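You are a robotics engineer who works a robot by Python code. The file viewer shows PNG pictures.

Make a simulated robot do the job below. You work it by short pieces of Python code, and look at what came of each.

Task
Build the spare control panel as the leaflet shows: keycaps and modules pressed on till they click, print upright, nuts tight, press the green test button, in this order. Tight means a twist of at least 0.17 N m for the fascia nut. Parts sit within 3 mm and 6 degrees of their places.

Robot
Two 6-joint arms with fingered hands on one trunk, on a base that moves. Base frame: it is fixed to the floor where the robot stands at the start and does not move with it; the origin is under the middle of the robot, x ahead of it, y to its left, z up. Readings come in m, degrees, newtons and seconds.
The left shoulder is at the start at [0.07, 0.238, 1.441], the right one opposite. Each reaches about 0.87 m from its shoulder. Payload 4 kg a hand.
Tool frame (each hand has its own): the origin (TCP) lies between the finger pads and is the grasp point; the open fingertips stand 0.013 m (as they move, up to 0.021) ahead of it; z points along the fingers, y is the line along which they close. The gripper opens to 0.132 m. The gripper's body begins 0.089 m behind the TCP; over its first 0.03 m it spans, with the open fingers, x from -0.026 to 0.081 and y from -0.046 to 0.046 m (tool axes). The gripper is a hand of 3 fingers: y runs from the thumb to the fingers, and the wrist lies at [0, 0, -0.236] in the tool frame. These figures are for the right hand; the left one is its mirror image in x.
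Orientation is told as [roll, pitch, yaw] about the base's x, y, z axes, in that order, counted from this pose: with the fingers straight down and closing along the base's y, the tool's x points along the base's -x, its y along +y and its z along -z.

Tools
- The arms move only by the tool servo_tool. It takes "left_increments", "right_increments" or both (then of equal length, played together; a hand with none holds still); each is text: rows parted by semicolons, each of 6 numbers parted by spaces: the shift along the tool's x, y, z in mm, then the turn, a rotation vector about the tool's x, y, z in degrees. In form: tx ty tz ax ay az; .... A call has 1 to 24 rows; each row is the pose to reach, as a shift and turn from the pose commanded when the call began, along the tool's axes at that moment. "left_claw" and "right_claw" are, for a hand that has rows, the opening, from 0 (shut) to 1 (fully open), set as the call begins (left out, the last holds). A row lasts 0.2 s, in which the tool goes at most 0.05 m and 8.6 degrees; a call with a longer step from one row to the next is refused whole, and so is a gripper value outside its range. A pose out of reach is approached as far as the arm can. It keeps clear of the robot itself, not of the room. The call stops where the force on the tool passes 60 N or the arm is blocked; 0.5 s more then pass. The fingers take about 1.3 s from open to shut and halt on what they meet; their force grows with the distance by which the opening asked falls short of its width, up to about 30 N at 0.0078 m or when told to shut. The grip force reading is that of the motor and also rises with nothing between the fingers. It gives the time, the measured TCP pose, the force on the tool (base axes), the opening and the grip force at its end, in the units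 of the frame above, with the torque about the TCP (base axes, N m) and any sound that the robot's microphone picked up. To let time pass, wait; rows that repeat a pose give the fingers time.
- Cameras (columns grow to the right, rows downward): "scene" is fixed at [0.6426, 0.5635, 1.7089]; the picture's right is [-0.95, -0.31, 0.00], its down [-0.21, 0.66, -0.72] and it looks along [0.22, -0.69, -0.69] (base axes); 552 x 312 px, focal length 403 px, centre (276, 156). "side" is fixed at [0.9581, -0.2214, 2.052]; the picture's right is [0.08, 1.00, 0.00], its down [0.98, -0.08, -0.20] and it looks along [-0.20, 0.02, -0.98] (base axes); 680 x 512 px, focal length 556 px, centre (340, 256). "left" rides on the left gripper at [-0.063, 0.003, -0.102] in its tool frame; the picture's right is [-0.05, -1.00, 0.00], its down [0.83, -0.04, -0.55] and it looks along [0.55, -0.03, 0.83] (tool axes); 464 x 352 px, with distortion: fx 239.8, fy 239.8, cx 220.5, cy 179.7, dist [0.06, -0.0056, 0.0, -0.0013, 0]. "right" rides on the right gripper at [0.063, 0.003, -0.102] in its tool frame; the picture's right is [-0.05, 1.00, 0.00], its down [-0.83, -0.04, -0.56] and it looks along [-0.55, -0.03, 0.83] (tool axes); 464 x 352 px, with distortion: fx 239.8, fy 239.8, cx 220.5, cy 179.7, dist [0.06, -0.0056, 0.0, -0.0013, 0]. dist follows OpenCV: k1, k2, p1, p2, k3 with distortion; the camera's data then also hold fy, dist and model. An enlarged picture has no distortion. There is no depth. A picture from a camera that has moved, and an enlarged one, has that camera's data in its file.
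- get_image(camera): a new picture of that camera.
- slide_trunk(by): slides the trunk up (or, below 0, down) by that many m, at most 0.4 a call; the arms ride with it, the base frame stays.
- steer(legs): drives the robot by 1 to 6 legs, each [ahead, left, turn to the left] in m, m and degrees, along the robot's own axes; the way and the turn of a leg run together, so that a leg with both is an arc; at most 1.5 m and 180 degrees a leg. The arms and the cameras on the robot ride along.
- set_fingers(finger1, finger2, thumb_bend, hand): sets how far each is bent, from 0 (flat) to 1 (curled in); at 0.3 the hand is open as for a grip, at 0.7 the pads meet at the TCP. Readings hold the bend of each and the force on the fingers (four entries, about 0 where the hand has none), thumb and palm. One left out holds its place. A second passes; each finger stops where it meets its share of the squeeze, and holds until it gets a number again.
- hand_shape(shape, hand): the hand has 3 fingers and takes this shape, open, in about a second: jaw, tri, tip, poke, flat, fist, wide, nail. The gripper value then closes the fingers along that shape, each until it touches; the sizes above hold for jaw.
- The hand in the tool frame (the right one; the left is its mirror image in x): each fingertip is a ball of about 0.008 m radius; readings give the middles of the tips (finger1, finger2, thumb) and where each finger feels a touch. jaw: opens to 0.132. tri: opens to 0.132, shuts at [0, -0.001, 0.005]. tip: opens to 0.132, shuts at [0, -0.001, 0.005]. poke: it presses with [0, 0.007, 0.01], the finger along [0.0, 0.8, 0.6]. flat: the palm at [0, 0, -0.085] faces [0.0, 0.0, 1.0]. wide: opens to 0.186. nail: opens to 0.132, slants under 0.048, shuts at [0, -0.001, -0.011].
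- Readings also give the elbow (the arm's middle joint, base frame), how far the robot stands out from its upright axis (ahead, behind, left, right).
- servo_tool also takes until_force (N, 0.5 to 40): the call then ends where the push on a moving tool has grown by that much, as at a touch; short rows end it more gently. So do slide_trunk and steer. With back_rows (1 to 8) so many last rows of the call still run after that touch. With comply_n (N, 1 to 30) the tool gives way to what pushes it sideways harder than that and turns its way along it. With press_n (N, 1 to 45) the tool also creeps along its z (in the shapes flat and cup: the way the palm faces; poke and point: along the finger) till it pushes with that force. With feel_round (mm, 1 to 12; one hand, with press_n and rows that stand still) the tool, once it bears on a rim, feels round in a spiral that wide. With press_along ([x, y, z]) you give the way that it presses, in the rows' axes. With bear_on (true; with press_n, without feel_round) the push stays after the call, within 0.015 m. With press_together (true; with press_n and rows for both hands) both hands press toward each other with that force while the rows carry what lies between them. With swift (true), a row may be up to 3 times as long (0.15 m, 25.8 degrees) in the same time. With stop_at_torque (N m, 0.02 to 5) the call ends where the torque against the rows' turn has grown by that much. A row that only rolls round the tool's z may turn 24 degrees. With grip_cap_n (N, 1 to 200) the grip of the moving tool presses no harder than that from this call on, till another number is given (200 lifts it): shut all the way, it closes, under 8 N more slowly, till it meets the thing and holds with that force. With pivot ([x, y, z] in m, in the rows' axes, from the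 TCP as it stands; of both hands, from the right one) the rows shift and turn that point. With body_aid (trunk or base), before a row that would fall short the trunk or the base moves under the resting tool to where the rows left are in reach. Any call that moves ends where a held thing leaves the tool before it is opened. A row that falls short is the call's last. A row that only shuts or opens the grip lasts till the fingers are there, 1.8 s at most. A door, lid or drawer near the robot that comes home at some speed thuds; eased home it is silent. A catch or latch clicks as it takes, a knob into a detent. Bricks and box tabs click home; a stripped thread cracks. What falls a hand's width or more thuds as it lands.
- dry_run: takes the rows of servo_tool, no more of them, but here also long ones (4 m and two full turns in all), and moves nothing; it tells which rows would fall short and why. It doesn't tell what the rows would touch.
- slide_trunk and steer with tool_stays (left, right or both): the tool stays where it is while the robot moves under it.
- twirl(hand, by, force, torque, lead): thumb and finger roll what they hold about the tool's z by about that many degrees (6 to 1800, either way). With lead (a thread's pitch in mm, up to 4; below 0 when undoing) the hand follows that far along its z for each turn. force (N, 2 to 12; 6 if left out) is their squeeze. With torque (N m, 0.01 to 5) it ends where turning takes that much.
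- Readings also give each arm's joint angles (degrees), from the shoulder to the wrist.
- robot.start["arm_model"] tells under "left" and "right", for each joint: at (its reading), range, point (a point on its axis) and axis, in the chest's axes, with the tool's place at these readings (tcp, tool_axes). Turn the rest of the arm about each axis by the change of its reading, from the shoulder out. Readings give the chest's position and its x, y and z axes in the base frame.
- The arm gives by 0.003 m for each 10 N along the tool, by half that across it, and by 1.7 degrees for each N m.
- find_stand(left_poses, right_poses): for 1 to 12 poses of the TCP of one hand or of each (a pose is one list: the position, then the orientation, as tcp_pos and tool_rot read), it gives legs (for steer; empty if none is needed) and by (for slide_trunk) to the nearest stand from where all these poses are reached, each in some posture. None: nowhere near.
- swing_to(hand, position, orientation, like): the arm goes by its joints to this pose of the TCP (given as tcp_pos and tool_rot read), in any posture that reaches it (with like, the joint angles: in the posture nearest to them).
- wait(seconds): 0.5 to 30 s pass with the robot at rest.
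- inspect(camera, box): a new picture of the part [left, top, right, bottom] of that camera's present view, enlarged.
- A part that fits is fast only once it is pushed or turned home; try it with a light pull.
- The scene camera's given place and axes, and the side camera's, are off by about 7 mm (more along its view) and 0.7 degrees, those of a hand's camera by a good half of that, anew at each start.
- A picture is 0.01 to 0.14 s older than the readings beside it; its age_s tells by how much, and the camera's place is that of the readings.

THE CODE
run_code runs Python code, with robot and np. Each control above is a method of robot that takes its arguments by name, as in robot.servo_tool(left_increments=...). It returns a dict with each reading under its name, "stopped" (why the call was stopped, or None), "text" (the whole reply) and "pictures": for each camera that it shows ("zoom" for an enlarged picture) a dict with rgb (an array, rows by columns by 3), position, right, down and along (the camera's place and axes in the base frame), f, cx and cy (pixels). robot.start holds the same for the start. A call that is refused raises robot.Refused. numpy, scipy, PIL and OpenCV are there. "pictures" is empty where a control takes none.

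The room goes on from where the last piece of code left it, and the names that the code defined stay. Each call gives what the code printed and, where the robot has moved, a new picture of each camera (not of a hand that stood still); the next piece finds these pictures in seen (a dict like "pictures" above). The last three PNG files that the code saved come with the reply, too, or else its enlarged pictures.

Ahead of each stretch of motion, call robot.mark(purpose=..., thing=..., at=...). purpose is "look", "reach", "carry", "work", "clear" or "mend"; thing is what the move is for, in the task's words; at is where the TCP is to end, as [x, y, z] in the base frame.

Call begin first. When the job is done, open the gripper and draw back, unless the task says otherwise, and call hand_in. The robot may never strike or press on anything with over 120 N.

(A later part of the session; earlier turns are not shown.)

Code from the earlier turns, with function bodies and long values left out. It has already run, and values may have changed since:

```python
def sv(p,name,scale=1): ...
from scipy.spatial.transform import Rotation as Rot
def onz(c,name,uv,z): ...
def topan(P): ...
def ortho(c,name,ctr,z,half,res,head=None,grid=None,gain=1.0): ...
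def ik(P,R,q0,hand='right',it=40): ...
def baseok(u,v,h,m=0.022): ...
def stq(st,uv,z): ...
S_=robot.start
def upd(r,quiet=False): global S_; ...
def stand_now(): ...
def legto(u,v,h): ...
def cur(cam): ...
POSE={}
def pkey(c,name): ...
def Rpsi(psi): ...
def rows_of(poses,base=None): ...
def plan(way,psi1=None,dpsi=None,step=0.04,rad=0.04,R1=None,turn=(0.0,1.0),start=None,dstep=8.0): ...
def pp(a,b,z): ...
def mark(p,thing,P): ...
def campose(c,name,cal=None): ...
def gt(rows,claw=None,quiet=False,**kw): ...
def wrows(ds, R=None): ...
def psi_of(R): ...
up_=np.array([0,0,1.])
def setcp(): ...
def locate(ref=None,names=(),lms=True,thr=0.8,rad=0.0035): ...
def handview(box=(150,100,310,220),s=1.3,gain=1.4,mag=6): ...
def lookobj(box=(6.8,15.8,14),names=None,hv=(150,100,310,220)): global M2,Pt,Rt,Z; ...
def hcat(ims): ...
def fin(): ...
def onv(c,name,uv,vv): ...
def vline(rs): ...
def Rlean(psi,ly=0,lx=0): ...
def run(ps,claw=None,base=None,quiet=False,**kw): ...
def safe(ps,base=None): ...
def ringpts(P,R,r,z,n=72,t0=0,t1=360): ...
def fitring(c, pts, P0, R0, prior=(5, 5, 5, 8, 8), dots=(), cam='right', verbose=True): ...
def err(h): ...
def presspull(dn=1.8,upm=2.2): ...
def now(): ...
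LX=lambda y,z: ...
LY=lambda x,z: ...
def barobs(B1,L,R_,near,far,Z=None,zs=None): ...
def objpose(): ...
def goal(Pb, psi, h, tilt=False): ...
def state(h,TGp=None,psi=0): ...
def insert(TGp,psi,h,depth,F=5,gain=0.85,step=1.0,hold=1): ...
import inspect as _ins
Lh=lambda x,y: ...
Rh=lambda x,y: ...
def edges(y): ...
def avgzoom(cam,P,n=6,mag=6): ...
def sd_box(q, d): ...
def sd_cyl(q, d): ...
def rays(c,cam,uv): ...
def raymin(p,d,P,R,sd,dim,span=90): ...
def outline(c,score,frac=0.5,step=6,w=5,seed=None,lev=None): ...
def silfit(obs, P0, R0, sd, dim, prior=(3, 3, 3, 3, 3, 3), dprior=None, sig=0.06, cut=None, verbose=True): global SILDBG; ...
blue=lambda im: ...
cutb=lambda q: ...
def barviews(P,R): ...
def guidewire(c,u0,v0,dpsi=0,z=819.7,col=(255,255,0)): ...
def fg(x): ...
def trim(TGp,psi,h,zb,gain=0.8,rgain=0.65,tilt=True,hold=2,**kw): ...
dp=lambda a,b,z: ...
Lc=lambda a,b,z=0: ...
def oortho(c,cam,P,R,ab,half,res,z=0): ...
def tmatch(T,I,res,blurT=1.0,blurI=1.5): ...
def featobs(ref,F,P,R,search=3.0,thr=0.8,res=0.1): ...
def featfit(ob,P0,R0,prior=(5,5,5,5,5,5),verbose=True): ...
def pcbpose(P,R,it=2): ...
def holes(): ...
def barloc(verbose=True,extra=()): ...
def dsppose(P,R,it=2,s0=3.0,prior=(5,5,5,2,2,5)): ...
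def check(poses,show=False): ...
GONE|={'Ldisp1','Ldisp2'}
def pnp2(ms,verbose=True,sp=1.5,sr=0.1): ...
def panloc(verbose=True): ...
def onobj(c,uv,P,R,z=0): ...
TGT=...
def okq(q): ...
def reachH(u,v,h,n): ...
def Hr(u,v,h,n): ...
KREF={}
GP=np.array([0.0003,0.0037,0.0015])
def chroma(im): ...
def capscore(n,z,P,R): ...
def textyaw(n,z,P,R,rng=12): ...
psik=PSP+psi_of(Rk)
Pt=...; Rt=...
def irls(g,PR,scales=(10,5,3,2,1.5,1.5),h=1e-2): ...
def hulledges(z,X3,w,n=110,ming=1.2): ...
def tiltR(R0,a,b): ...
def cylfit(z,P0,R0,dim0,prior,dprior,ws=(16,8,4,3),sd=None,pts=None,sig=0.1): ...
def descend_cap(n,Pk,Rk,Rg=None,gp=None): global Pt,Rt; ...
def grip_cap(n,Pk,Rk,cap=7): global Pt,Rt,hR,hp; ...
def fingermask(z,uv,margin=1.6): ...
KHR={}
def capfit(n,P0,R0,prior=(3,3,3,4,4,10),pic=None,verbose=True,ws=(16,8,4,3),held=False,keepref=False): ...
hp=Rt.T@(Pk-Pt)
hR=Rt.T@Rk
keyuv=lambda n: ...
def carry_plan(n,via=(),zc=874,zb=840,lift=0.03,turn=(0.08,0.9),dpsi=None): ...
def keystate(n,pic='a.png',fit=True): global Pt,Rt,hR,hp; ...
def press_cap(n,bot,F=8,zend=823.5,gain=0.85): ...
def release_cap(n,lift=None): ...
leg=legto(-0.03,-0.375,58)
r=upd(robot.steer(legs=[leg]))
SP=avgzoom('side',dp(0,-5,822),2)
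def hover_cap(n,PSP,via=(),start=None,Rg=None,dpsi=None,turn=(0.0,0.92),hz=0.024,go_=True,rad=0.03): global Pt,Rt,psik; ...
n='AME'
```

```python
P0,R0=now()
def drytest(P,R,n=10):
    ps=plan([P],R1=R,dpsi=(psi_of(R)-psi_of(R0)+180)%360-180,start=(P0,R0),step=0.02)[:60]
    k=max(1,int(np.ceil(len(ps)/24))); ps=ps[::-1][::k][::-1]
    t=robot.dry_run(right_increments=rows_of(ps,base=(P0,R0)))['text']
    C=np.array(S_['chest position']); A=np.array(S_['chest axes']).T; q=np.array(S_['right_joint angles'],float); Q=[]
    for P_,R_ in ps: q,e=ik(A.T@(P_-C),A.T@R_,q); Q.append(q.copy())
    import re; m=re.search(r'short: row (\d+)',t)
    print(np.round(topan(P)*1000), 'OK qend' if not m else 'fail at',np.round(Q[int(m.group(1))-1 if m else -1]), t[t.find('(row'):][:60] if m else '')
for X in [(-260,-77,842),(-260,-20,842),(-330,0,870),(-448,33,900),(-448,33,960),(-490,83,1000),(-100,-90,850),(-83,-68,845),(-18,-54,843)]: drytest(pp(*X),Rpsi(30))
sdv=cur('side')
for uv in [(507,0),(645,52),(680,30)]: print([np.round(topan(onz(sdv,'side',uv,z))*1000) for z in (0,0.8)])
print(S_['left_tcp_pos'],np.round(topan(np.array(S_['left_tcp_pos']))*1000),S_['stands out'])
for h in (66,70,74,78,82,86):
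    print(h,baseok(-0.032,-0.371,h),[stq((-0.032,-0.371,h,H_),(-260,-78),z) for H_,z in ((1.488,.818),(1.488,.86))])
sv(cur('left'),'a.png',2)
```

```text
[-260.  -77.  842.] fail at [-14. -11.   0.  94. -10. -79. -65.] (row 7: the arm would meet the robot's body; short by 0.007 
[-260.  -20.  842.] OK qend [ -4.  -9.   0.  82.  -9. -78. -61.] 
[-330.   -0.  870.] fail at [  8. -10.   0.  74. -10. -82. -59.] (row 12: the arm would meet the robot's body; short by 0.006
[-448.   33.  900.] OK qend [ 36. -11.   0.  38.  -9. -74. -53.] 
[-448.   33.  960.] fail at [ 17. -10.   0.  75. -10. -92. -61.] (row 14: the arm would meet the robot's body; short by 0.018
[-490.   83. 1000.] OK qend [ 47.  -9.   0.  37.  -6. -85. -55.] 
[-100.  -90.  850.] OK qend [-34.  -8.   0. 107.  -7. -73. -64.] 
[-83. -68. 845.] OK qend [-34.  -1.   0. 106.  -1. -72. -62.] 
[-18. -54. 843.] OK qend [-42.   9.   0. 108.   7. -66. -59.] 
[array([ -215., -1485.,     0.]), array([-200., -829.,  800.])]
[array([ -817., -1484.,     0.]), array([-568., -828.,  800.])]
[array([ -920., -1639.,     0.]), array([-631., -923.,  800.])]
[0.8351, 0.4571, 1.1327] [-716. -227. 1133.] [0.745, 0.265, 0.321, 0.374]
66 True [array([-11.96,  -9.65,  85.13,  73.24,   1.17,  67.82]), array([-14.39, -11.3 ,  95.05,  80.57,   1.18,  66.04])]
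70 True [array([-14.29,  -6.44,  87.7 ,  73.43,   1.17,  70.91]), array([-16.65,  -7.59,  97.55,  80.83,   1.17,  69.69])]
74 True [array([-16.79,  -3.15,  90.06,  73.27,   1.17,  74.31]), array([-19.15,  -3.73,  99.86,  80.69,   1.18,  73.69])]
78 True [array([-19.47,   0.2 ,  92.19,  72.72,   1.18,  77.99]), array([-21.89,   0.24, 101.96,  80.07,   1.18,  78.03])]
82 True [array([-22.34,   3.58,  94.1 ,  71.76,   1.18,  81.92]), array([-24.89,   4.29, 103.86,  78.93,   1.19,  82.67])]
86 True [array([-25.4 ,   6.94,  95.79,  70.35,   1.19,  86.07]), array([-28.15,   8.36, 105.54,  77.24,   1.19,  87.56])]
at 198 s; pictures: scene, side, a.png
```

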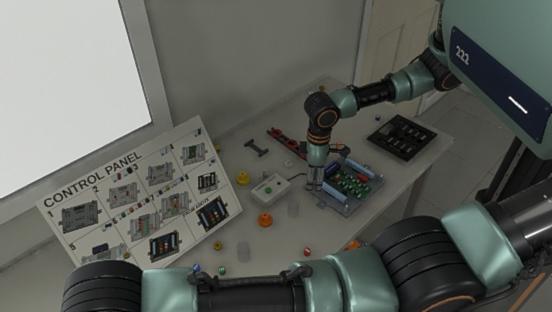

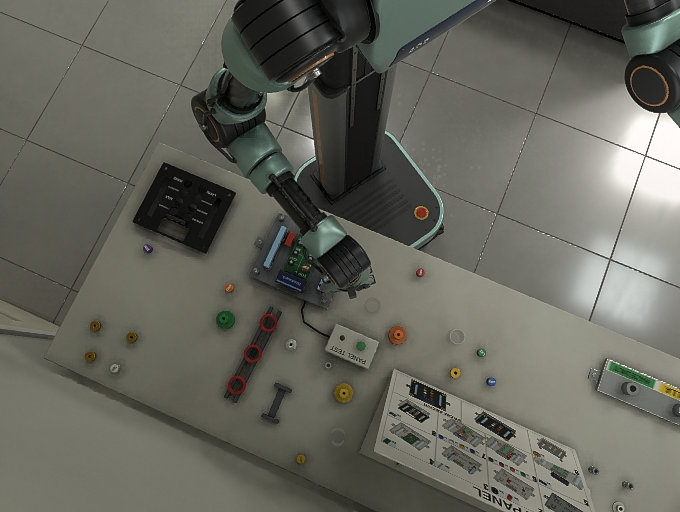

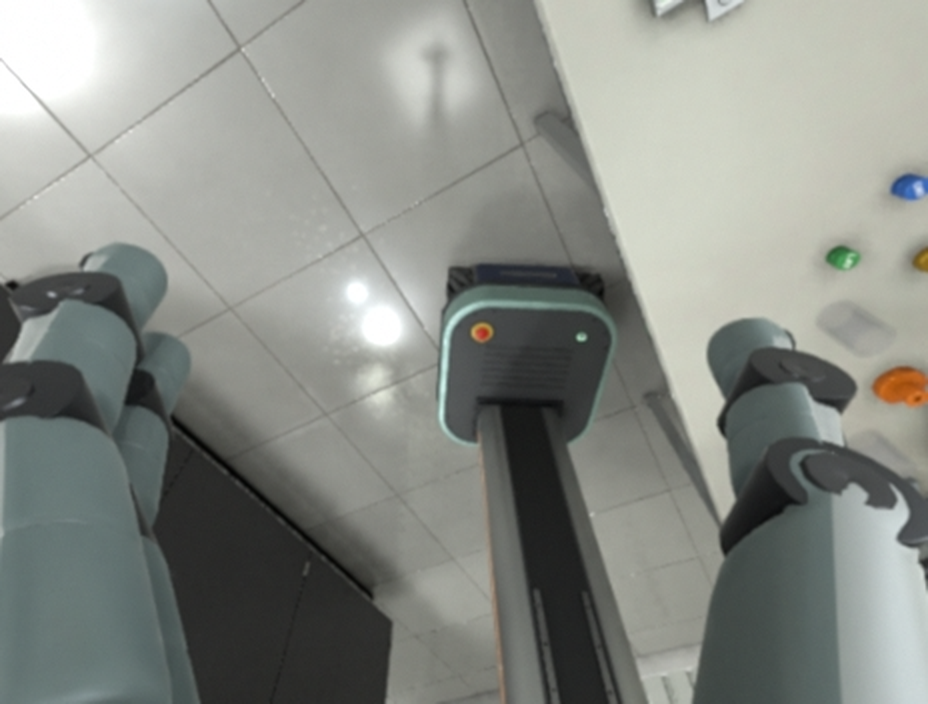

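```python
def check(poses,show=False):
    C=np.array(S_['chest position']); A=np.array(S_['chest axes']).T; q=np.array(S_['right_joint angles'],float); Q=[]; worst=0
    for P,R in poses:
        q,e=ik(A.T@(P-C),A.T@R,q); Q.append(q.copy()); worst=max(worst,e)
    Q=np.array(Q); print('rows',len(poses),'ik err %.4f'%worst,'qmin',np.round(Q.min(0)),'qmax',np.round(Q.max(0)),'qend',np.round(Q[-1]))
    if show: print(np.round(Q))
    return worst<0.002 and np.abs(Q[:,6]).max()<170 and Q[:,1].max()<76 and Q[:,0].min()>-62
mark('reach','red keycap AME',KREF['AME'][2])
r=upd(robot.steer(legs=[[0,0,14.0]])); print(np.round(stand_now(),3))
Pk,Rk=hover_cap(n,23,via=[pp(-250,-66,872)])
```

```text
t 199.1 stop None | pan [-215.9   -9.7  892.8] rpy [2.3, -1.3] psi 54.7 F [-0.1, 0.1, 0.2] T [-0.01, 0.01, -0.01] w 0.0218 gf 0.0 q [-25.4, 14.2, 0.0, 109.4, 14.5, -81.2, -67.7] H 1.489
[-0.029 -0.373 72.617  1.489]
[(-221, -14, 891), (-225, -23, 888), (-230, -31, 884), (-235, -40, 881), (-240, -48, 878), (-245, -56, 873), (-249, -63, 867), (-254, -69, 860), (-257, -74, 852), (-261, -77, 842), (-261, -77, 842)]
rows 11 ik err 0.0000 qmin [ -24.   -4.    0.   94.   -4.  -83. -140.] qmax [-17.  13.   0. 108.  13. -78. -72.] qend [ -17.   -4.    0.   94.   -4.  -78. -140.]
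t 201.7 stop None | pan [-258.7  -77.6  843.7] rpy [-0.1, -0.1] psi 122.5 F [0.4, -0.3, -0.3] T [0.0, -0.01, 0.0] w 0.0278 gf 0.1 q [-18.0, -4.5, 0.0, 96.1, -4.4, -77.8, -140.5] H 1.488
   extra {"right joints allow a turn about the tool's z of": [310.0, -30.0]}
no landmarks
tool [-259.82  -77.92  843.6 ] psi 122.50 reading [-258.7  -77.6  843.7]
cap fit [ 1.05  0.04  0.12 -0.02  0.08  0.06] +- [0.07 0.04 0.14 0.11 0.14 2.11] in 106/110 tx 3 | at [-257.38  -80.17  816.38] text psi 99.4 in tool [ 0.8   3.26 27.22] axis [-0.03  0.15]
at 202 s; pictures: scene, right, left, side, a.png, z.png
```

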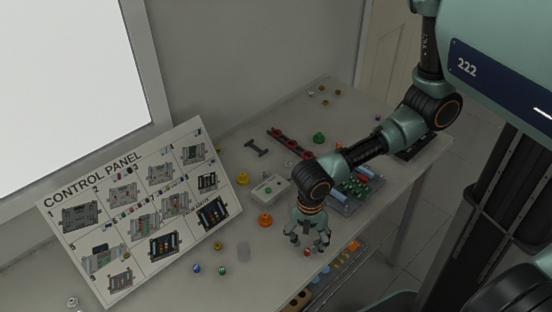

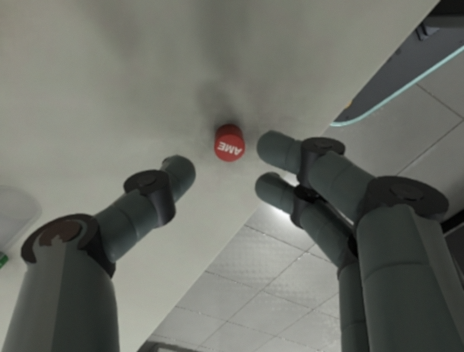

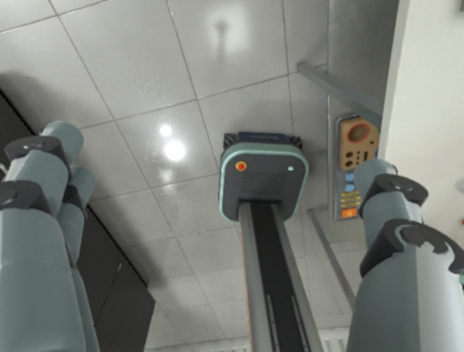

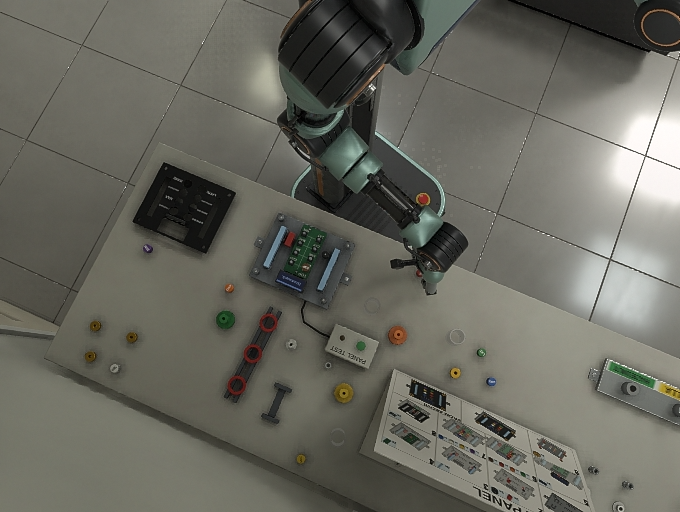

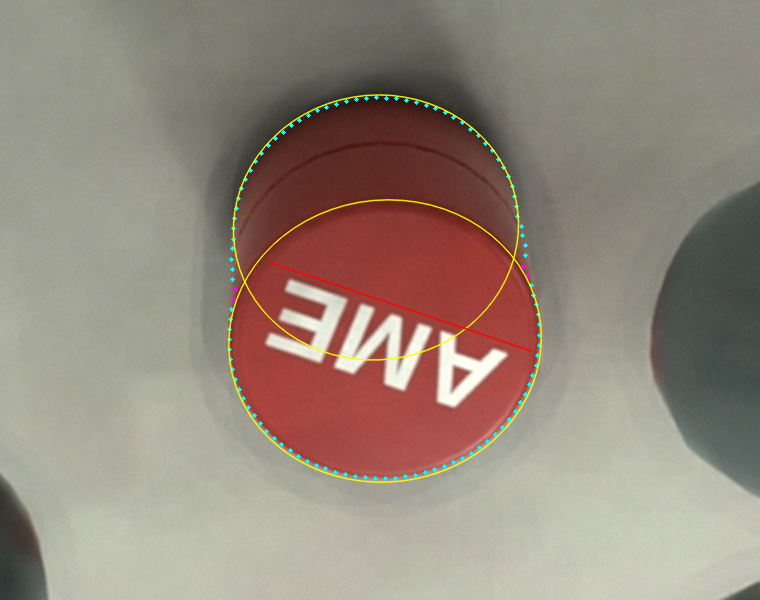

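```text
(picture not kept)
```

```python
GP=np.array([0.0003,0.0028,0.0016])
def descend_cap(n,Pk,Rk,Rg=None,gp=None):
    global Pt,Rt
    gp=GP if gp is None else gp; Rg=Rt@Rot.from_rotvec(Rot.from_matrix(Rt.T@Rg).as_rotvec()*0.7).as_matrix() if Rg is not None else Rt
    Pg=Pk-Rg@gp+up_*0.0009; lat=(Pg-Pt)*np.array([1,1,0]); Pg=Pg-lat*0.2; dz=Pt[2]-Pg[2]
    mark('reach','keycap '+n,Pg)
    ps=[(Pg+up_*dz*f,Rg) for f in (0.8,0.5,0.22,0.06,0,0)]
    r=run(ps,until_force=4); assert not r['stopped']
    Pt,Rt=locate(); return capfit(n,Pk,Rk,prior=(3,3,2,.2,.2,3),pic='a.png',keepref=True,ws=(30,16,8,4,3))
def grip_cap(n,Pk,Rk,cap=7):
    global Pt,Rt,hp,hR
    e=(Rt.T@(Pk-Pt)-GP)*1000; assert np.abs(e).max()<4; d=np.array([e[0],e[1],e[2] if (e[2]>0.6 or e[2]<-1.2) else 0])*0.75; zt=(Rt.T@(Pk-Pt))[2]-d[2]/1000*1.2; rel=Rt.T@Rk
    if np.abs(d).max()>1.0: gt([tuple(d)]*2,quiet=True); d=d*0
    gt([tuple(d)]*3,claw=0,grip_cap_n=cap); GONE.add('L'+n)
    Pt,Rt=locate(lms=False); Pk,Rk=capfit(n,Pt+Rt@np.r_[GP[:2],zt],Rt@rel,prior=(3,3,0.6,4,4,10),pic='a.png',held=True); hp=Rt.T@(Pk-Pt); hR=Rt.T@Rk
    print(S_['right_fingertips'],S_['right_finger forces']); return Pk,Rk
Pk,Rk=descend_cap(n,Pk,Rk,Rpsi(psik))
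Pk,Rk=grip_cap(n,Pk,Rk)
```

```text
t 203.3 stop None | pan [-257.3  -77.   819. ] rpy [-0.1, -0.1] psi 122.5 F [0.5, 0.3, 0.8] T [0.05, -0.01, -0.01] w 0.0278 gf 0.1 q [-16.6, -4.0, 0.0, 90.1, -4.1, -73.2, -139.9] H 1.488
   extra {"right joints allow a turn about the tool's z of": [310.0, -30.0]}
no landmarks
tool [-259.55  -77.78  817.62] psi 122.47 reading [-257.3  -77.   819. ]
cap fit [-0.8   0.04  0.13  0.05  0.05  0.06] +- [0.08 0.04 0.12 0.14 0.18 2.18] in 99/110 tx 3 | at [-258.16  -80.34  816.25] text psi 99.4 in tool [-0.2   2.91  1.37] axis [0.14 0.17]
t 204.8 stop None | pan [-258.9  -78.   818.2] rpy [-0.1, -0.1] psi 122.5 F [-0.3, 0.3, 0.6] T [-0.02, 0.01, 0.02] w 0.0082 gf 6.7 q [-16.4, -4.0, 0.0, 89.9, -4.1, -73.2, -139.9] H 1.488
   extra {'left_mean force': [0.37, -0.12, -0.05], 'right_mean force': [0.03, 0.0, 0.35], 'right_touch': [[0.0067, 0.009, 0.0043], [-0.0071, 0.0092, 0.0067], [0.0, -0.0044, 0.0037]], "right joints allow a turn about the tool's z of": [310.0, -30.0]}
no landmarks
tool [-259.31  -77.34  818.  ] psi 122.40 reading [-258.9  -78.   818.2]
cap fit [ 0.5   1.37 -0.54  2.45 -1.33  1.08] +- [0.09 0.05 0.15 0.17 0.22 0.22] in 44/44 tx 3 | at [-256.85  -80.82  817.17] text psi 98.2 in tool [0.22 4.26 0.82] axis [-0.09 -2.6 ]
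[[0.0125, 0.0127, 0.0057], [-0.0121, 0.0131, 0.0051], [-0.0002, -0.0124, 0.0047]] [3.6, 3.8, 0.0, 0.0, 6.9, 0.0]
at 205 s; pictures: scene, right, side, a.png, z.png
```

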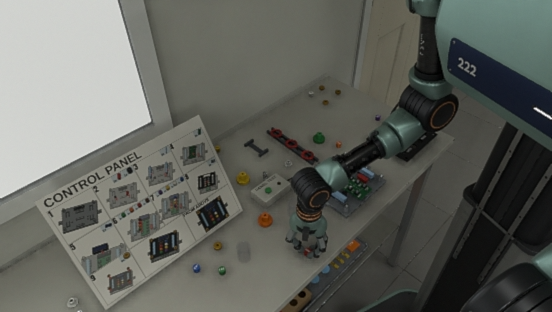

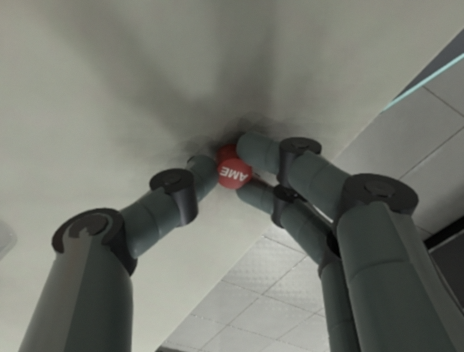

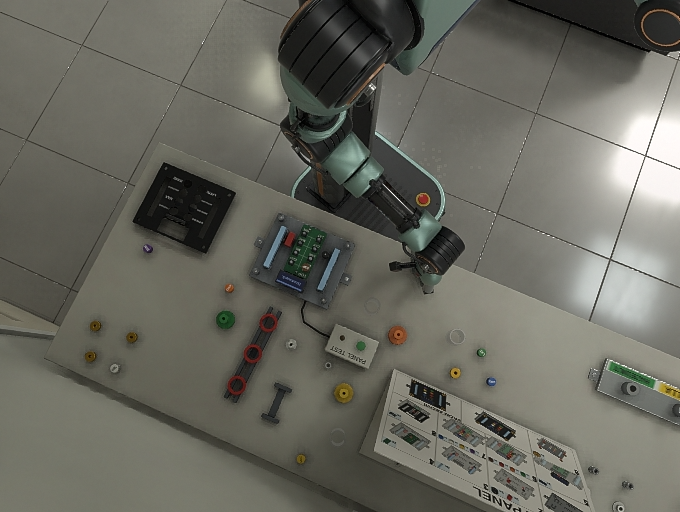

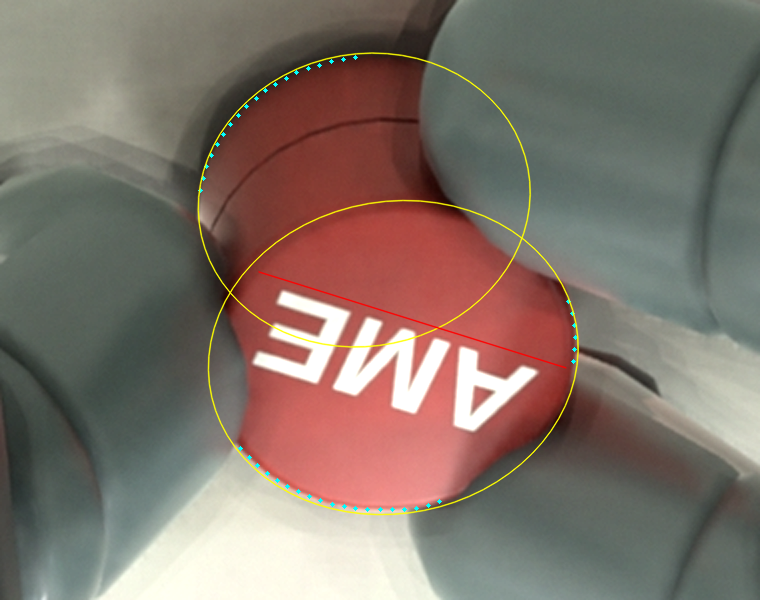

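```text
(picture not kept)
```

```python
ps=carry_plan(n,via=[pp(-150,-50,870)],zc=872)
if safe(ps):
    mark('carry','red keycap AME',ps[-1][0])
    r=run(ps); bot=keystate(n)
```

```text
[(-258, -77, 837), (-243, -73, 851), (-226, -69, 855), (-208, -64, 858), (-190, -60, 862), (-172, -56, 865), (-155, -51, 868), (-137, -46, 870), (-119, -40, 870), (-101, -34, 871), (-84, -28, 871), (-66, -22, 871), (-48, -16, 871), (-26, -9, 871), (-14, -5, 861), (-14, -5, 857), (-14, -5, 857)]
rows 17 ik err 0.0001 qmin [ -57.   -4.    0.   94.   -4.  -79. -140.] qmax [-17.  32.   0. 114.  24. -49. -28.] qend [-56.  31.   0. 109.  24. -49. -30.]
t 208.7 stop None | pan [-10.8  -6.  858.6] rpy [2.4, 0.3] psi 24.2 F [0.5, -0.7, 0.0] T [0.01, 0.02, 0.05] w 0.0074 gf 7.0 q [-56.9, 31.2, 0.0, 110.0, 23.0, -49.0, -29.5] H 1.4877
   extra {'right_touch': [[0.0074, 0.0097, 0.0058], [-0.0067, 0.0085, 0.0055], [0.0002, -0.0053, 0.0048]], "right joints allow a turn about the tool's z of": [200.0, -140.0]}
pnp [ 0.82  0.05 -1.27] [-0.05 -0.15  0.21] n 15 med 0.017 out 0 tool [-12.88  -6.06 857.65] psi 23.89
cap fit [ 0.15 -0.37  0.15  0.08 -0.39 -0.  ] +- [0.09 0.05 0.16 0.17 0.22 0.22] in 44/44 tx 3 | at [-16.34  -8.15 856.87] text psi -0.2 in tool [0.51 3.98 0.95] axis [-0.42 -2.83]
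bottom [-16.31  -8.05 840.87] rot [ 0.11 -0.36  0.24] off [ 1.31 -1.11]
at 209 s; pictures: scene, right, side, a.png, z.png
```

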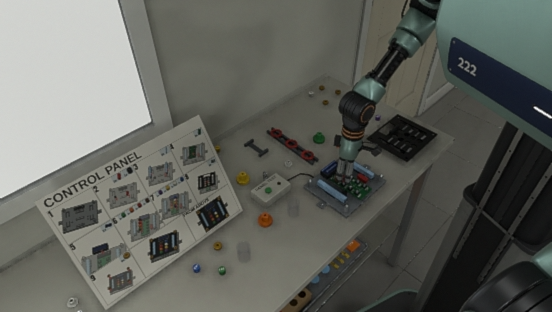

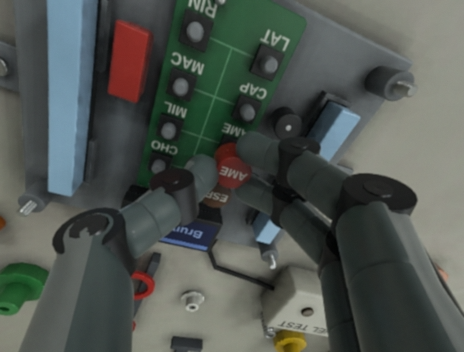

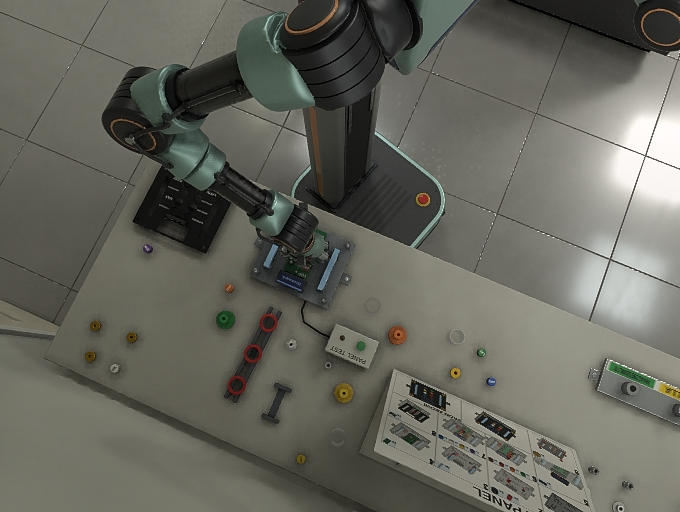

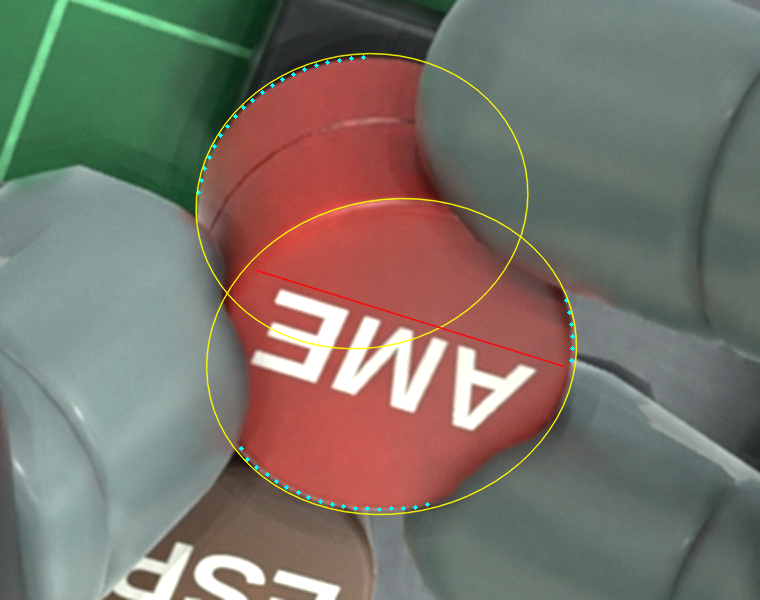

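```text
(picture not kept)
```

```python
def press_cap(n,bot,F=11,zend=819.5,gain=0.82,cap=9):
    T=keyuv(n); e=(T-bot[:2])*gain; Po,Ro=objpose(); dpsi=-psi_of(Ro)*0.7; z0=bot[2]
    zs=[z0-(z0-836)*f for f in (0.4,0.8,1.0)]+[834.5,833,831.5,829.8,828]+list(np.arange(826.8,zend-.01,-1.2))
    mark('work','keycap '+n,Pt-up_*(z0-826)/1000)
    return gt(wrows([(e[0],e[1],z-z0,dpsi) for z in zs],Rt),until_force=F,claw=0,grip_cap_n=cap)
r=press_cap(n,bot); print(r['right_finger forces']); bot=keystate(n)
```

```text
t 212.2 stop stopped in row 15 (right hand): the force on the tool changed by as much as was asked; the commanded pose now lies on the row's line, as far along as the tool got | pan [-12.5  -4.6 843.8] rpy [2.4, 0.3] psi 24.2 F [-1.2, 0.1, 3.4] T [0.04, -0.01, 0.03] w 0.0066 gf 8.9 q [-54.5, 29.0, 0.0, 106.6, 23.3, -48.5, -32.5] H 1.4876
   extra {'right_touch': [[0.007, 0.0105, 0.0042], [-0.0067, 0.0074, 0.0064], [0.0001, -0.0044, 0.005]], "right joints allow a turn about the tool's z of": [200.0, -140.0], 'heard': 'snap', 'stopped in row 15 (right hand)': "the force on the tool changed by as much as was asked; the commanded pose now lies on the row's line, as far along as the tool got"}
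[6.2, 5.3, 0.1, 0.0, 9.3, 0.0]
pnp [-0.21  0.52 -0.87] [-0.04 -0.06  0.07] n 14 med 0.015 out 0 tool [-14.11  -4.88 842.94] psi 24.07
cap fit [ 0.03  0.05 -0.79  0.34  0.35  0.63] +- [0.09 0.05 0.16 0.17 0.22 0.22] in 43/43 tx 3 | at [-17.62  -7.01 842.95] text psi -0.7 in tool [0.52 4.07 0.17] axis [ 0.04 -2.99]
bottom [-17.47  -6.99 826.95] rot [ 0.52 -0.07  0.69] off [ 0.15 -0.05]
at 212 s; pictures: scene, right, side, a.png, z.png
```

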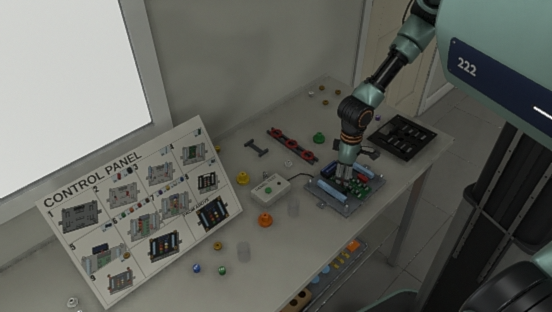

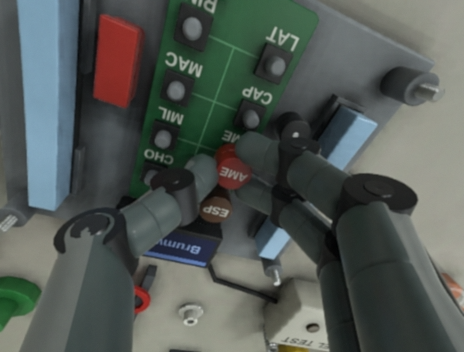

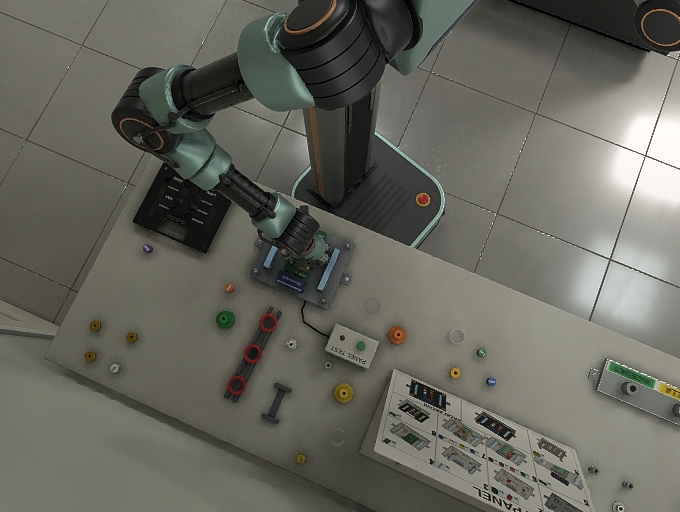

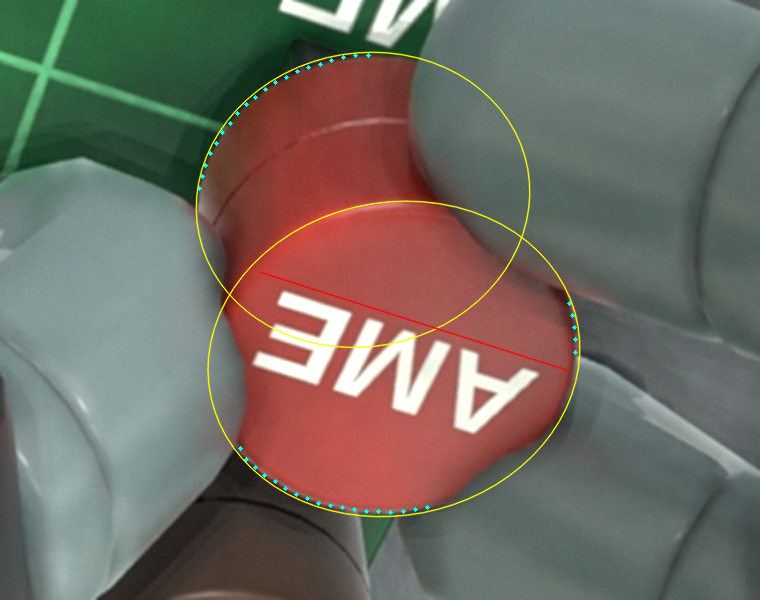

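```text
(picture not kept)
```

```python
def release_cap(n,lift=None):
    F=S_['right_ft_force'][2]; up=max(0,(F-0.8)*0.5)
    mark('clear','keycap '+n,Pt+up_*0.03)
    if up>1.6: gt(wrows([(0,0,up)],Rt),quiet=True); print('unloaded',S_['right_ft_force']); up=0
    rows=[(0,0,up),(0,0,up+0.5)]+([(0,0,z) for z in lift] if lift else [])
    return gt(wrows(rows,Rt),claw=0.175,grip_cap_n=8)
release_cap(n,lift=[8,22,34])
def okq(q): return q is not None and q[0]>-57 and (-7.5<q[1] or (q[0]>28 and q[1]>-11))and q[1]<70 and 28<q[2]<138 and q[3]<108
TGT['keyCAP']=((-14,-30),.843,.875); TGT['keyLAT']=((-14,-54),.843,.875); TGT['keyCHO']=((22,18),.843,.875); TGT['keyMIL']=((22,-6),.843,.875); TGT['keyMAC']=((22,-30),.843,.875); TGT['keyRIN']=((22,-54),.843,.875)
for s_ in [(-0.029,-0.373,72.6),(-0.029,-0.373,68),(-0.029,-0.373,64),(-0.029,-0.373,60),(-0.029,-0.373,56),(0.0,-0.36,66),(0.02,-0.36,63),(0.0,-0.345,70),(0.03,-0.345,70),(0.06,-0.35,65),(0.1,-0.345,68),(0.14,-0.335,73),(0.28,-0.37,66),(0.33,-0.35,68)]:
    print(s_,baseok(*s_),' | '.join(x for x in (Hr(*s_,n_) for n_ in ['CAP','keyCAP','LAT','keyLAT','CHO','keyCHO','MIL','MAC','keyMAC','RIN','keyRIN','fas','n1','n2','n3','n4','sNL','sNR','btn']) if '--' not in x))
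```

```text
t 213.6 stop None | pan [-13.2  -5.2 874.9] rpy [2.4, 0.2] psi 24.2 F [-0.7, 0.7, -0.1] T [0.0, 0.0, 0.01] w 0.0218 gf 0.0 q [-59.3, 34.6, 0.0, 114.0, 23.1, -49.8, -25.5] H 1.4877
   extra {"right joints allow a turn about the tool's z of": [190.0, -140.0]}
(-0.029, -0.373, 72.6) True LAT 1.33-1.49 | CHO 1.30-1.42 | MAC 1.30-1.40 | n4 1.32-1.49 | sNL 1.38-1.49 | btn 1.35-1.49
(-0.029, -0.373, 68) True keyCAP 1.46-1.49 | LAT 1.32-1.47 | keyLAT 1.46-1.49 | CHO 1.30-1.39 | MAC 1.30-1.39 | n4 1.32-1.48 | sNL 1.38-1.49 | btn 1.30-1.49
(-0.029, -0.373, 64) True keyCAP 1.41-1.49 | LAT 1.35-1.45 | keyLAT 1.42-1.49 | CHO 1.30-1.37 | keyCHO 1.46-1.49 | MAC 1.30-1.38 | keyMAC 1.47-1.49 | keyRIN 1.48-1.49 | n2 1.41-1.42 | n4 1.31-1.46 | sNL 1.37-1.49 | btn 1.30-1.49
(-0.029, -0.373, 60) True CAP 1.49-1.49 | keyCAP 1.38-1.49 | LAT 1.40-1.43 | keyLAT 1.39-1.49 | CHO 1.30-1.34 | keyCHO 1.43-1.49 | MAC 1.30-1.37 | keyMAC 1.43-1.49 | keyRIN 1.44-1.49 | n2 1.41-1.42 | n4 1.30-1.44 | sNL 1.36-1.49 | btn 1.33-1.49
(-0.029, -0.373, 56) True CAP 1.47-1.49 | keyCAP 1.37-1.49 | keyLAT 1.38-1.49 | keyCHO 1.38-1.49 | MAC 1.30-1.35 | keyMAC 1.38-1.49 | keyRIN 1.39-1.49 | n2 1.41-1.43 | n4 1.30-1.41 | sNL 1.37-1.49 | btn 1.35-1.49
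(0.0, -0.36, 66) True keyCAP 1.38-1.49 | LAT 1.30-1.43 | keyLAT 1.39-1.49 | CHO 1.30-1.34 | keyCHO 1.44-1.49 | MAC 1.30-1.39 | keyMAC 1.45-1.49 | keyRIN 1.46-1.49 | n2 1.44-1.45 | n4 1.31-1.44 | sNL 1.37-1.49 | btn 1.30-1.49
(0.02, -0.36, 63) True CAP 1.48-1.49 | keyCAP 1.37-1.49 | LAT 1.36-1.38 | keyLAT 1.38-1.49 | keyCHO 1.37-1.49 | MIL 1.40-1.40 | MAC 1.30-1.37 | keyMAC 1.38-1.49 | keyRIN 1.39-1.49 | n2 1.43-1.46 | n4 1.30-1.40 | sNL 1.45-1.49 | btn 1.34-1.49
(0.0, -0.345, 70) True keyCAP 1.43-1.49 | LAT 1.31-1.46 | keyLAT 1.44-1.49 | CHO 1.30-1.38 | keyCHO 1.48-1.49 | MAC 1.30-1.42 | keyMAC 1.49-1.49 | n2 1.45-1.45 | n4 1.32-1.47 | sNL 1.38-1.49 | btn 1.30-1.49
(0.03, -0.345, 70) True keyCAP 1.38-1.49 | LAT 1.30-1.42 | keyLAT 1.39-1.49 | CHO 1.30-1.33 | keyCHO 1.44-1.49 | MIL 1.41-1.41 | MAC 1.30-1.41 | keyMAC 1.44-1.49 | keyRIN 1.45-1.49 | n2 1.46-1.47 | n4 1.30-1.44 | sNL 1.39-1.49 | btn 1.30-1.49
(0.06, -0.35, 65) True CAP 1.47-1.49 | keyCAP 1.37-1.49 | LAT 1.33-1.33 | keyLAT 1.37-1.49 | keyCHO 1.36-1.49 | MIL 1.41-1.43 | MAC 1.30-1.36 | keyMAC 1.38-1.49 | keyRIN 1.38-1.49 | n1 1.43-1.43 | n2 1.44-1.49 | n3 1.39-1.39 | n4 1.30-1.36 | sNR 1.46-1.49 | btn 1.35-1.49
(0.1, -0.345, 68) True CAP 1.45-1.49 | keyCAP 1.35-1.49 | keyLAT 1.36-1.49 | keyCHO 1.35-1.49 | MIL 1.42-1.45 | MAC 1.30-1.34 | keyMAC 1.37-1.49 | keyRIN 1.38-1.49 | n1 1.45-1.46 | n2 1.45-1.49 | n3 1.41-1.42 | n4 1.30-1.32 | sNR 1.41-1.49 | btn 1.35-1.49
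(0.14, -0.335, 73) True CAP 1.45-1.49 | keyCAP 1.35-1.49 | keyLAT 1.36-1.49 | keyCHO 1.35-1.49 | MIL 1.43-1.47 | MAC 1.30-1.34 | keyMAC 1.37-1.49 | keyRIN 1.37-1.49 | n1 1.47-1.48 | n2 1.47-1.49 | n3 1.43-1.44 | sNR 1.39-1.49 | btn 1.34-1.49
(0.28, -0.37, 66) True CAP 1.30-1.49 | keyCAP 1.48-1.49 | keyCHO 1.37-1.49 | MIL 1.36-1.45 | keyMAC 1.40-1.49 | RIN 1.45-1.49 | fas 1.43-1.49 | n1 1.42-1.49 | n2 1.39-1.49 | n3 1.39-1.44 | btn 1.30-1.35
(0.33, -0.35, 68) True CAP 1.30-1.49 | keyCHO 1.36-1.49 | MIL 1.35-1.46 | RIN 1.42-1.49 | fas 1.36-1.49 | n1 1.42-1.49 | n2 1.38-1.49 | n3 1.39-1.47
at 214 s; pictures: scene, right, side
```

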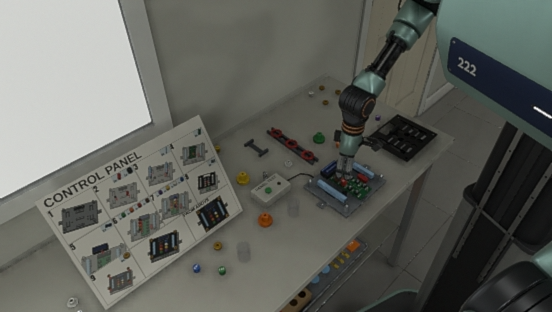

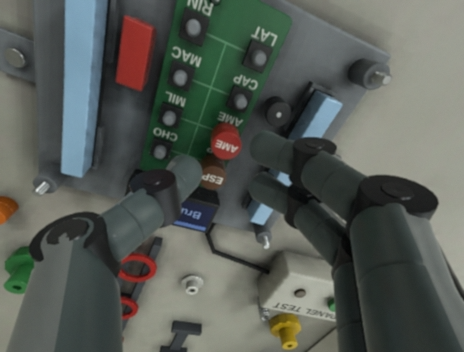

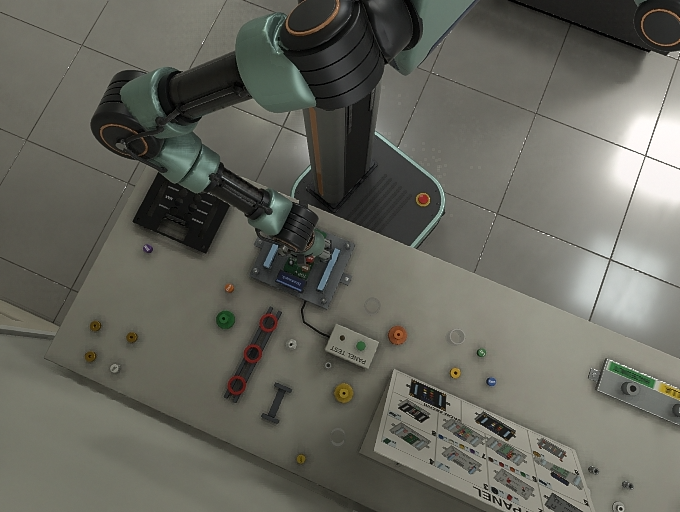

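```python
n='CAP'
mark('reach','orange keycap CAP',KREF[n][2])
r=upd(robot.steer(legs=[[0,0,-17.0]])); print(np.round(stand_now(),3))
Pk,Rk=hover_cap(n,23,via=[pp(120,105,868)])
```

```text
t 215.1 stop None | pan [ 93.6 -26.4 876.1] rpy [2.5, 0.2] psi 6.8 F [0.2, -0.4, 0.1] T [-0.02, 0.0, 0.0] w 0.0218 gf 0.1 q [-59.3, 34.7, 0.0, 114.0, 23.1, -49.8, -25.5] H 1.4877
[-0.035 -0.374 55.617  1.488]
[(93, -21, 875), (95, -8, 874), (98, 5, 874), (101, 17, 873), (104, 30, 872), (106, 42, 872), (109, 55, 871), (112, 68, 870), (115, 80, 869), (117, 92, 867), (120, 104, 862), (123, 114, 854), (125, 122, 842), (125, 122, 842)]
rows 14 ik err 0.0002 qmin [-58.  36.   0.  90.  24. -50. -22.] qmax [-44.  51.   0. 113.  48. -45.  49.] qend [-44.  48.   0.  90.  48. -46.  45.]
t 218.3 stop None | pan [128.2 125.  844. ] rpy [-0.1, 0.2] psi -80.3 F [-0.5, -0.1, 0.3] T [0.03, -0.01, 0.01] w 0.0275 gf 0.2 q [-45.2, 48.5, 0.0, 90.3, 48.6, -44.9, 45.7] H 1.4876
   extra {"right joints allow a turn about the tool's z of": [120.0, -210.0]}
pnp [-0.88 -0.42  0.95] [ 0.06 -0.   -0.02] LRIN(0.0,-0.0) LCAP(-0.1,0.0)
tool [125.42 123.75 842.55] psi -80.28 reading [128.2 125.  844. ]
cap fit [-0.31 -0.04  0.83 -0.09  0.06 -0.04] +- [0.08 0.04 0.14 0.11 0.14 2.31] in 107/110 tx 3 | at [125.01 124.91 815.67] text psi -103.7 in tool [ 0.07  1.25 26.87] axis [-0.28  0.18]
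at 218 s; pictures: scene, right, left, side, a.png, z.png
```

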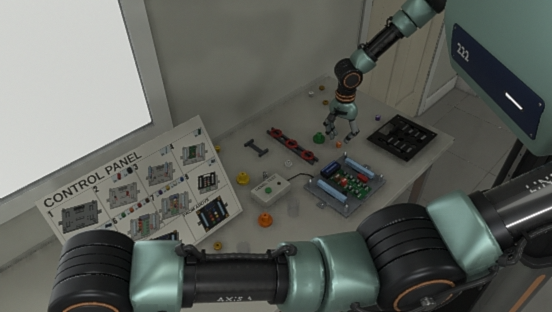

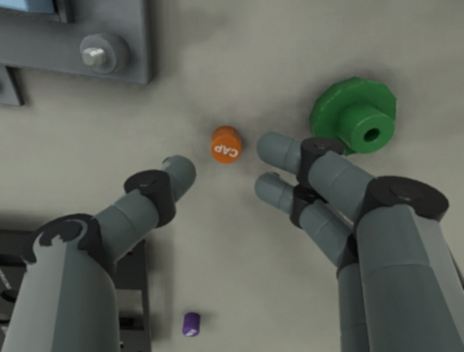

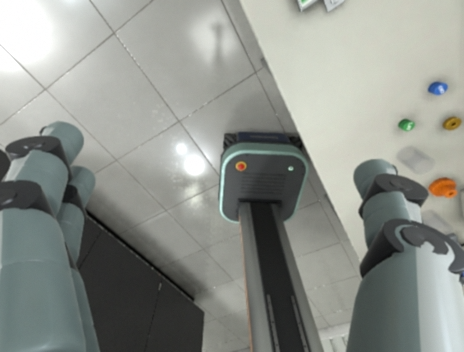

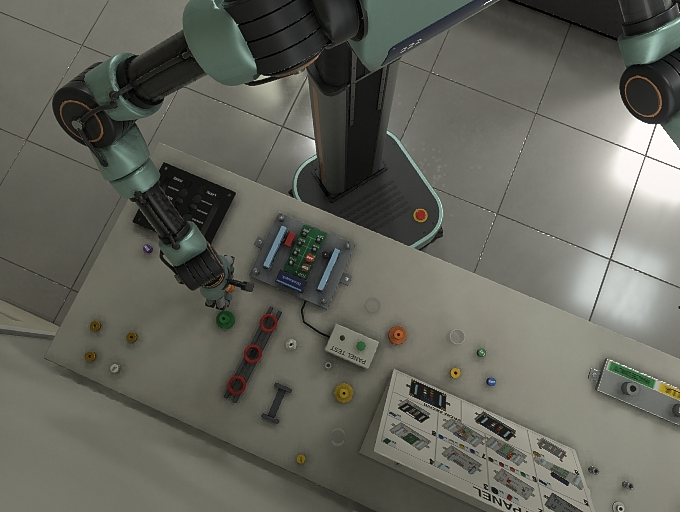

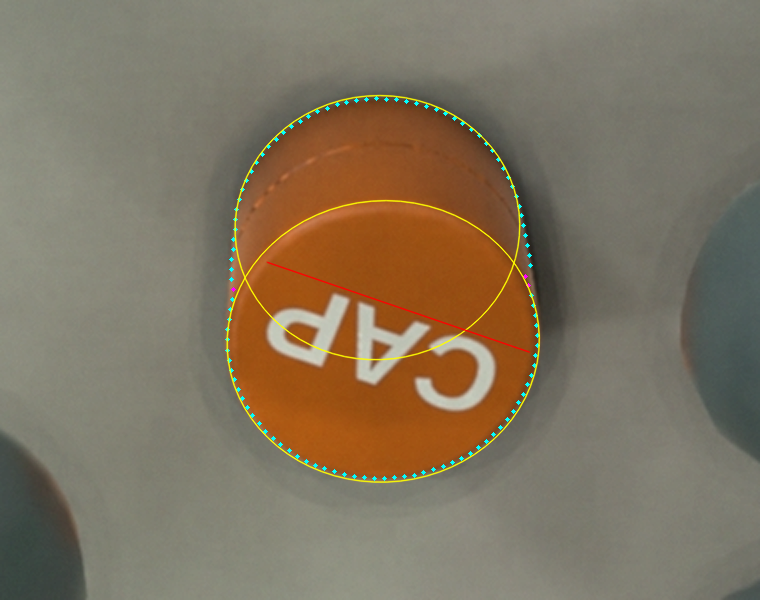

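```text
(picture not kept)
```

```python
GP=np.array([0.0003,0.0033,0.0016])
Pk,Rk=descend_cap(n,Pk,Rk,Rpsi(psik))
Pk,Rk=grip_cap(n,Pk,Rk)
```

```text
t 220.2 stop None | pan [128.7 121.3 817.8] rpy [0.1, -0.2] psi -80.3 F [-0.4, 0.1, 0.0] T [0.02, 0.0, -0.02] w 0.0275 gf 0.1 q [-40.8, 42.9, 0.0, 84.8, 46.0, -45.5, 40.9] H 1.4876
   extra {"right joints allow a turn about the tool's z of": [130.0, -210.0]}
pnp [-0.17  0.9   0.03] [-0.02 -0.    0.  ] LCAP(-0.0,0.0)
tool [126.79 120.81 817.74] psi -80.26 reading [128.7 121.3 817.8]
cap fit [-0.06 -0.03 -0.1  -0.    0.08 -0.08] +- [0.08 0.05 0.12 0.14 0.18 2.36] in 101/110 tx 3 | at [125.06 124.86 815.78] text psi -103.7 in tool [1.02 4.28 1.97] axis [0.34 0.04]
t 221.8 stop None | pan [128.7 121.3 817.9] rpy [0.1, -0.2] psi -80.3 F [1.0, 1.0, 0.2] T [0.0, -0.05, 0.0] w 0.0081 gf 7.0 q [-40.8, 42.9, 0.0, 84.8, 46.0, -45.5, 40.9] H 1.4876
   extra {'left_mean force': [0.16, -0.18, 0.11], 'right_mean force': [-0.43, 0.21, 0.03], 'right_touch': [[0.0086, 0.0093, 0.0051], [-0.0069, 0.0077, 0.0066], [-0.0009, -0.0052, 0.0053]], "right joints allow a turn about the tool's z of": [130.0, -210.0]}
no landmarks
tool [125.98 120.9  817.25] psi -80.25 reading [128.7 121.3 817.9]
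cap fit [-1.18  1.05  0.85  3.76  6.26  0.96] +- [0.12 0.07 0.21 0.26 0.27 0.59] in 39/42 tx 3 | at [126.52 124.85 814.44] text psi -104.4 in tool [-1.19  3.8   2.83] axis [ 7.56 -0.86]
[[0.0117, 0.0142, 0.0047], [-0.0119, 0.0115, 0.005], [-0.0003, -0.0115, 0.0041]] [3.4, 3.0, 0.1, 0.1, 6.5, 0.1]
at 222 s; pictures: scene, right, side, a.png, z.png
```

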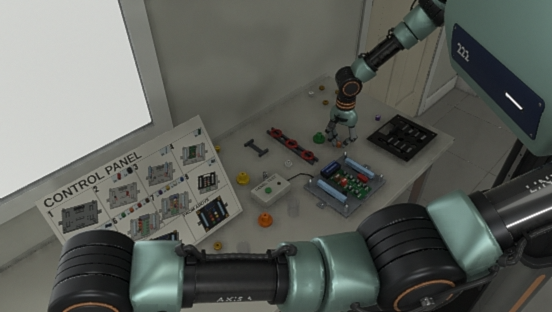

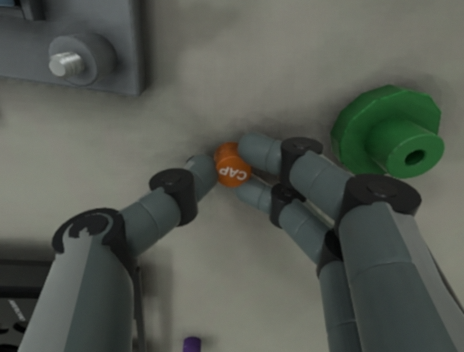

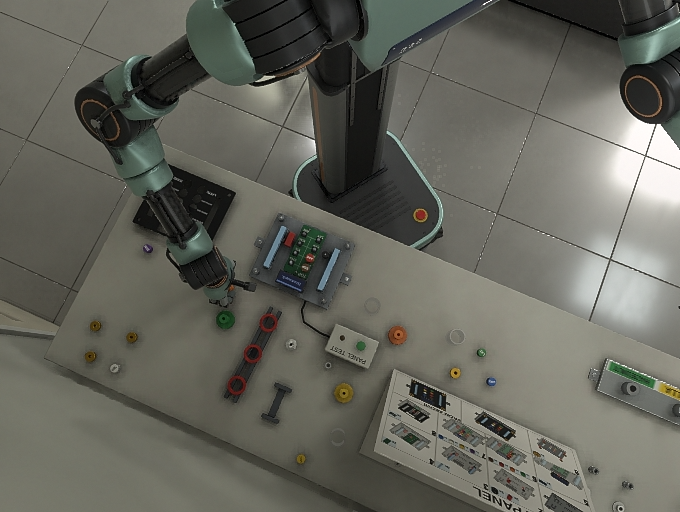

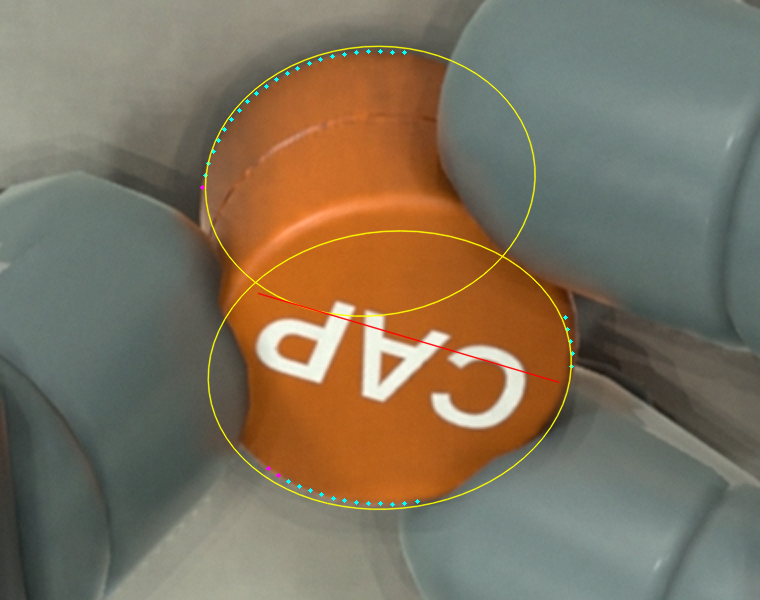

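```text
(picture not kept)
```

```python
def freeze(z,P,R):
    # a copy of the picture whose pose can no longer change: the object's pose is re-expressed for the uncorrected camera
    p1,R1=campose(z,'right'); zz=dict(z); zz['position']=np.array(z['position'])+np.array([0,0,5.0]); p2,R2=campose(zz,'right')
    return (zz,'right',p2+R2@R1.T@(P-p1),R2@R1.T@R)
z_,_,P_,R_=KHR[n]; k_=pkey(z_,'right'); POSE[k_]=np.r_[np.array([-0.17,0.9,0.03])/1000,np.radians([-0.02,0,0])]
KHR[n]=freeze(z_,P_,R_); POSE.pop(k_)
src_=_ins.getsource(capfit).replace("KHR[n]=(z,'right',P,R)","KHR[n]=freeze(z,P,R)"); exec(src_)
Pt,Rt=locate(lms=False)
Pk,Rk=capfit(n,Pt+Rt@np.array([0.0003,0.0035,0.0017]),KREF[n][3],prior=(3,3,0.6,4,4,10),pic='a.png',held=True); hp=Rt.T@(Pk-Pt); hR=Rt.T@Rk
CAPFIT_SRC=src_
```

```text
no landmarks
tool [125.98 120.9  817.25] psi -80.25 reading [128.7 121.3 817.9]
cap fit [ 0.54  0.27 -0.2   2.07 -0.64  0.45] +- [0.09 0.05 0.16 0.17 0.2  0.22] in 42/42 tx 3 | at [124.64 124.69 815.76] text psi -103.8 in tool [0.68 3.96 1.5 ] axis [ 0.47 -2.26]
at 222 s; pictures: a.png, z.png
```

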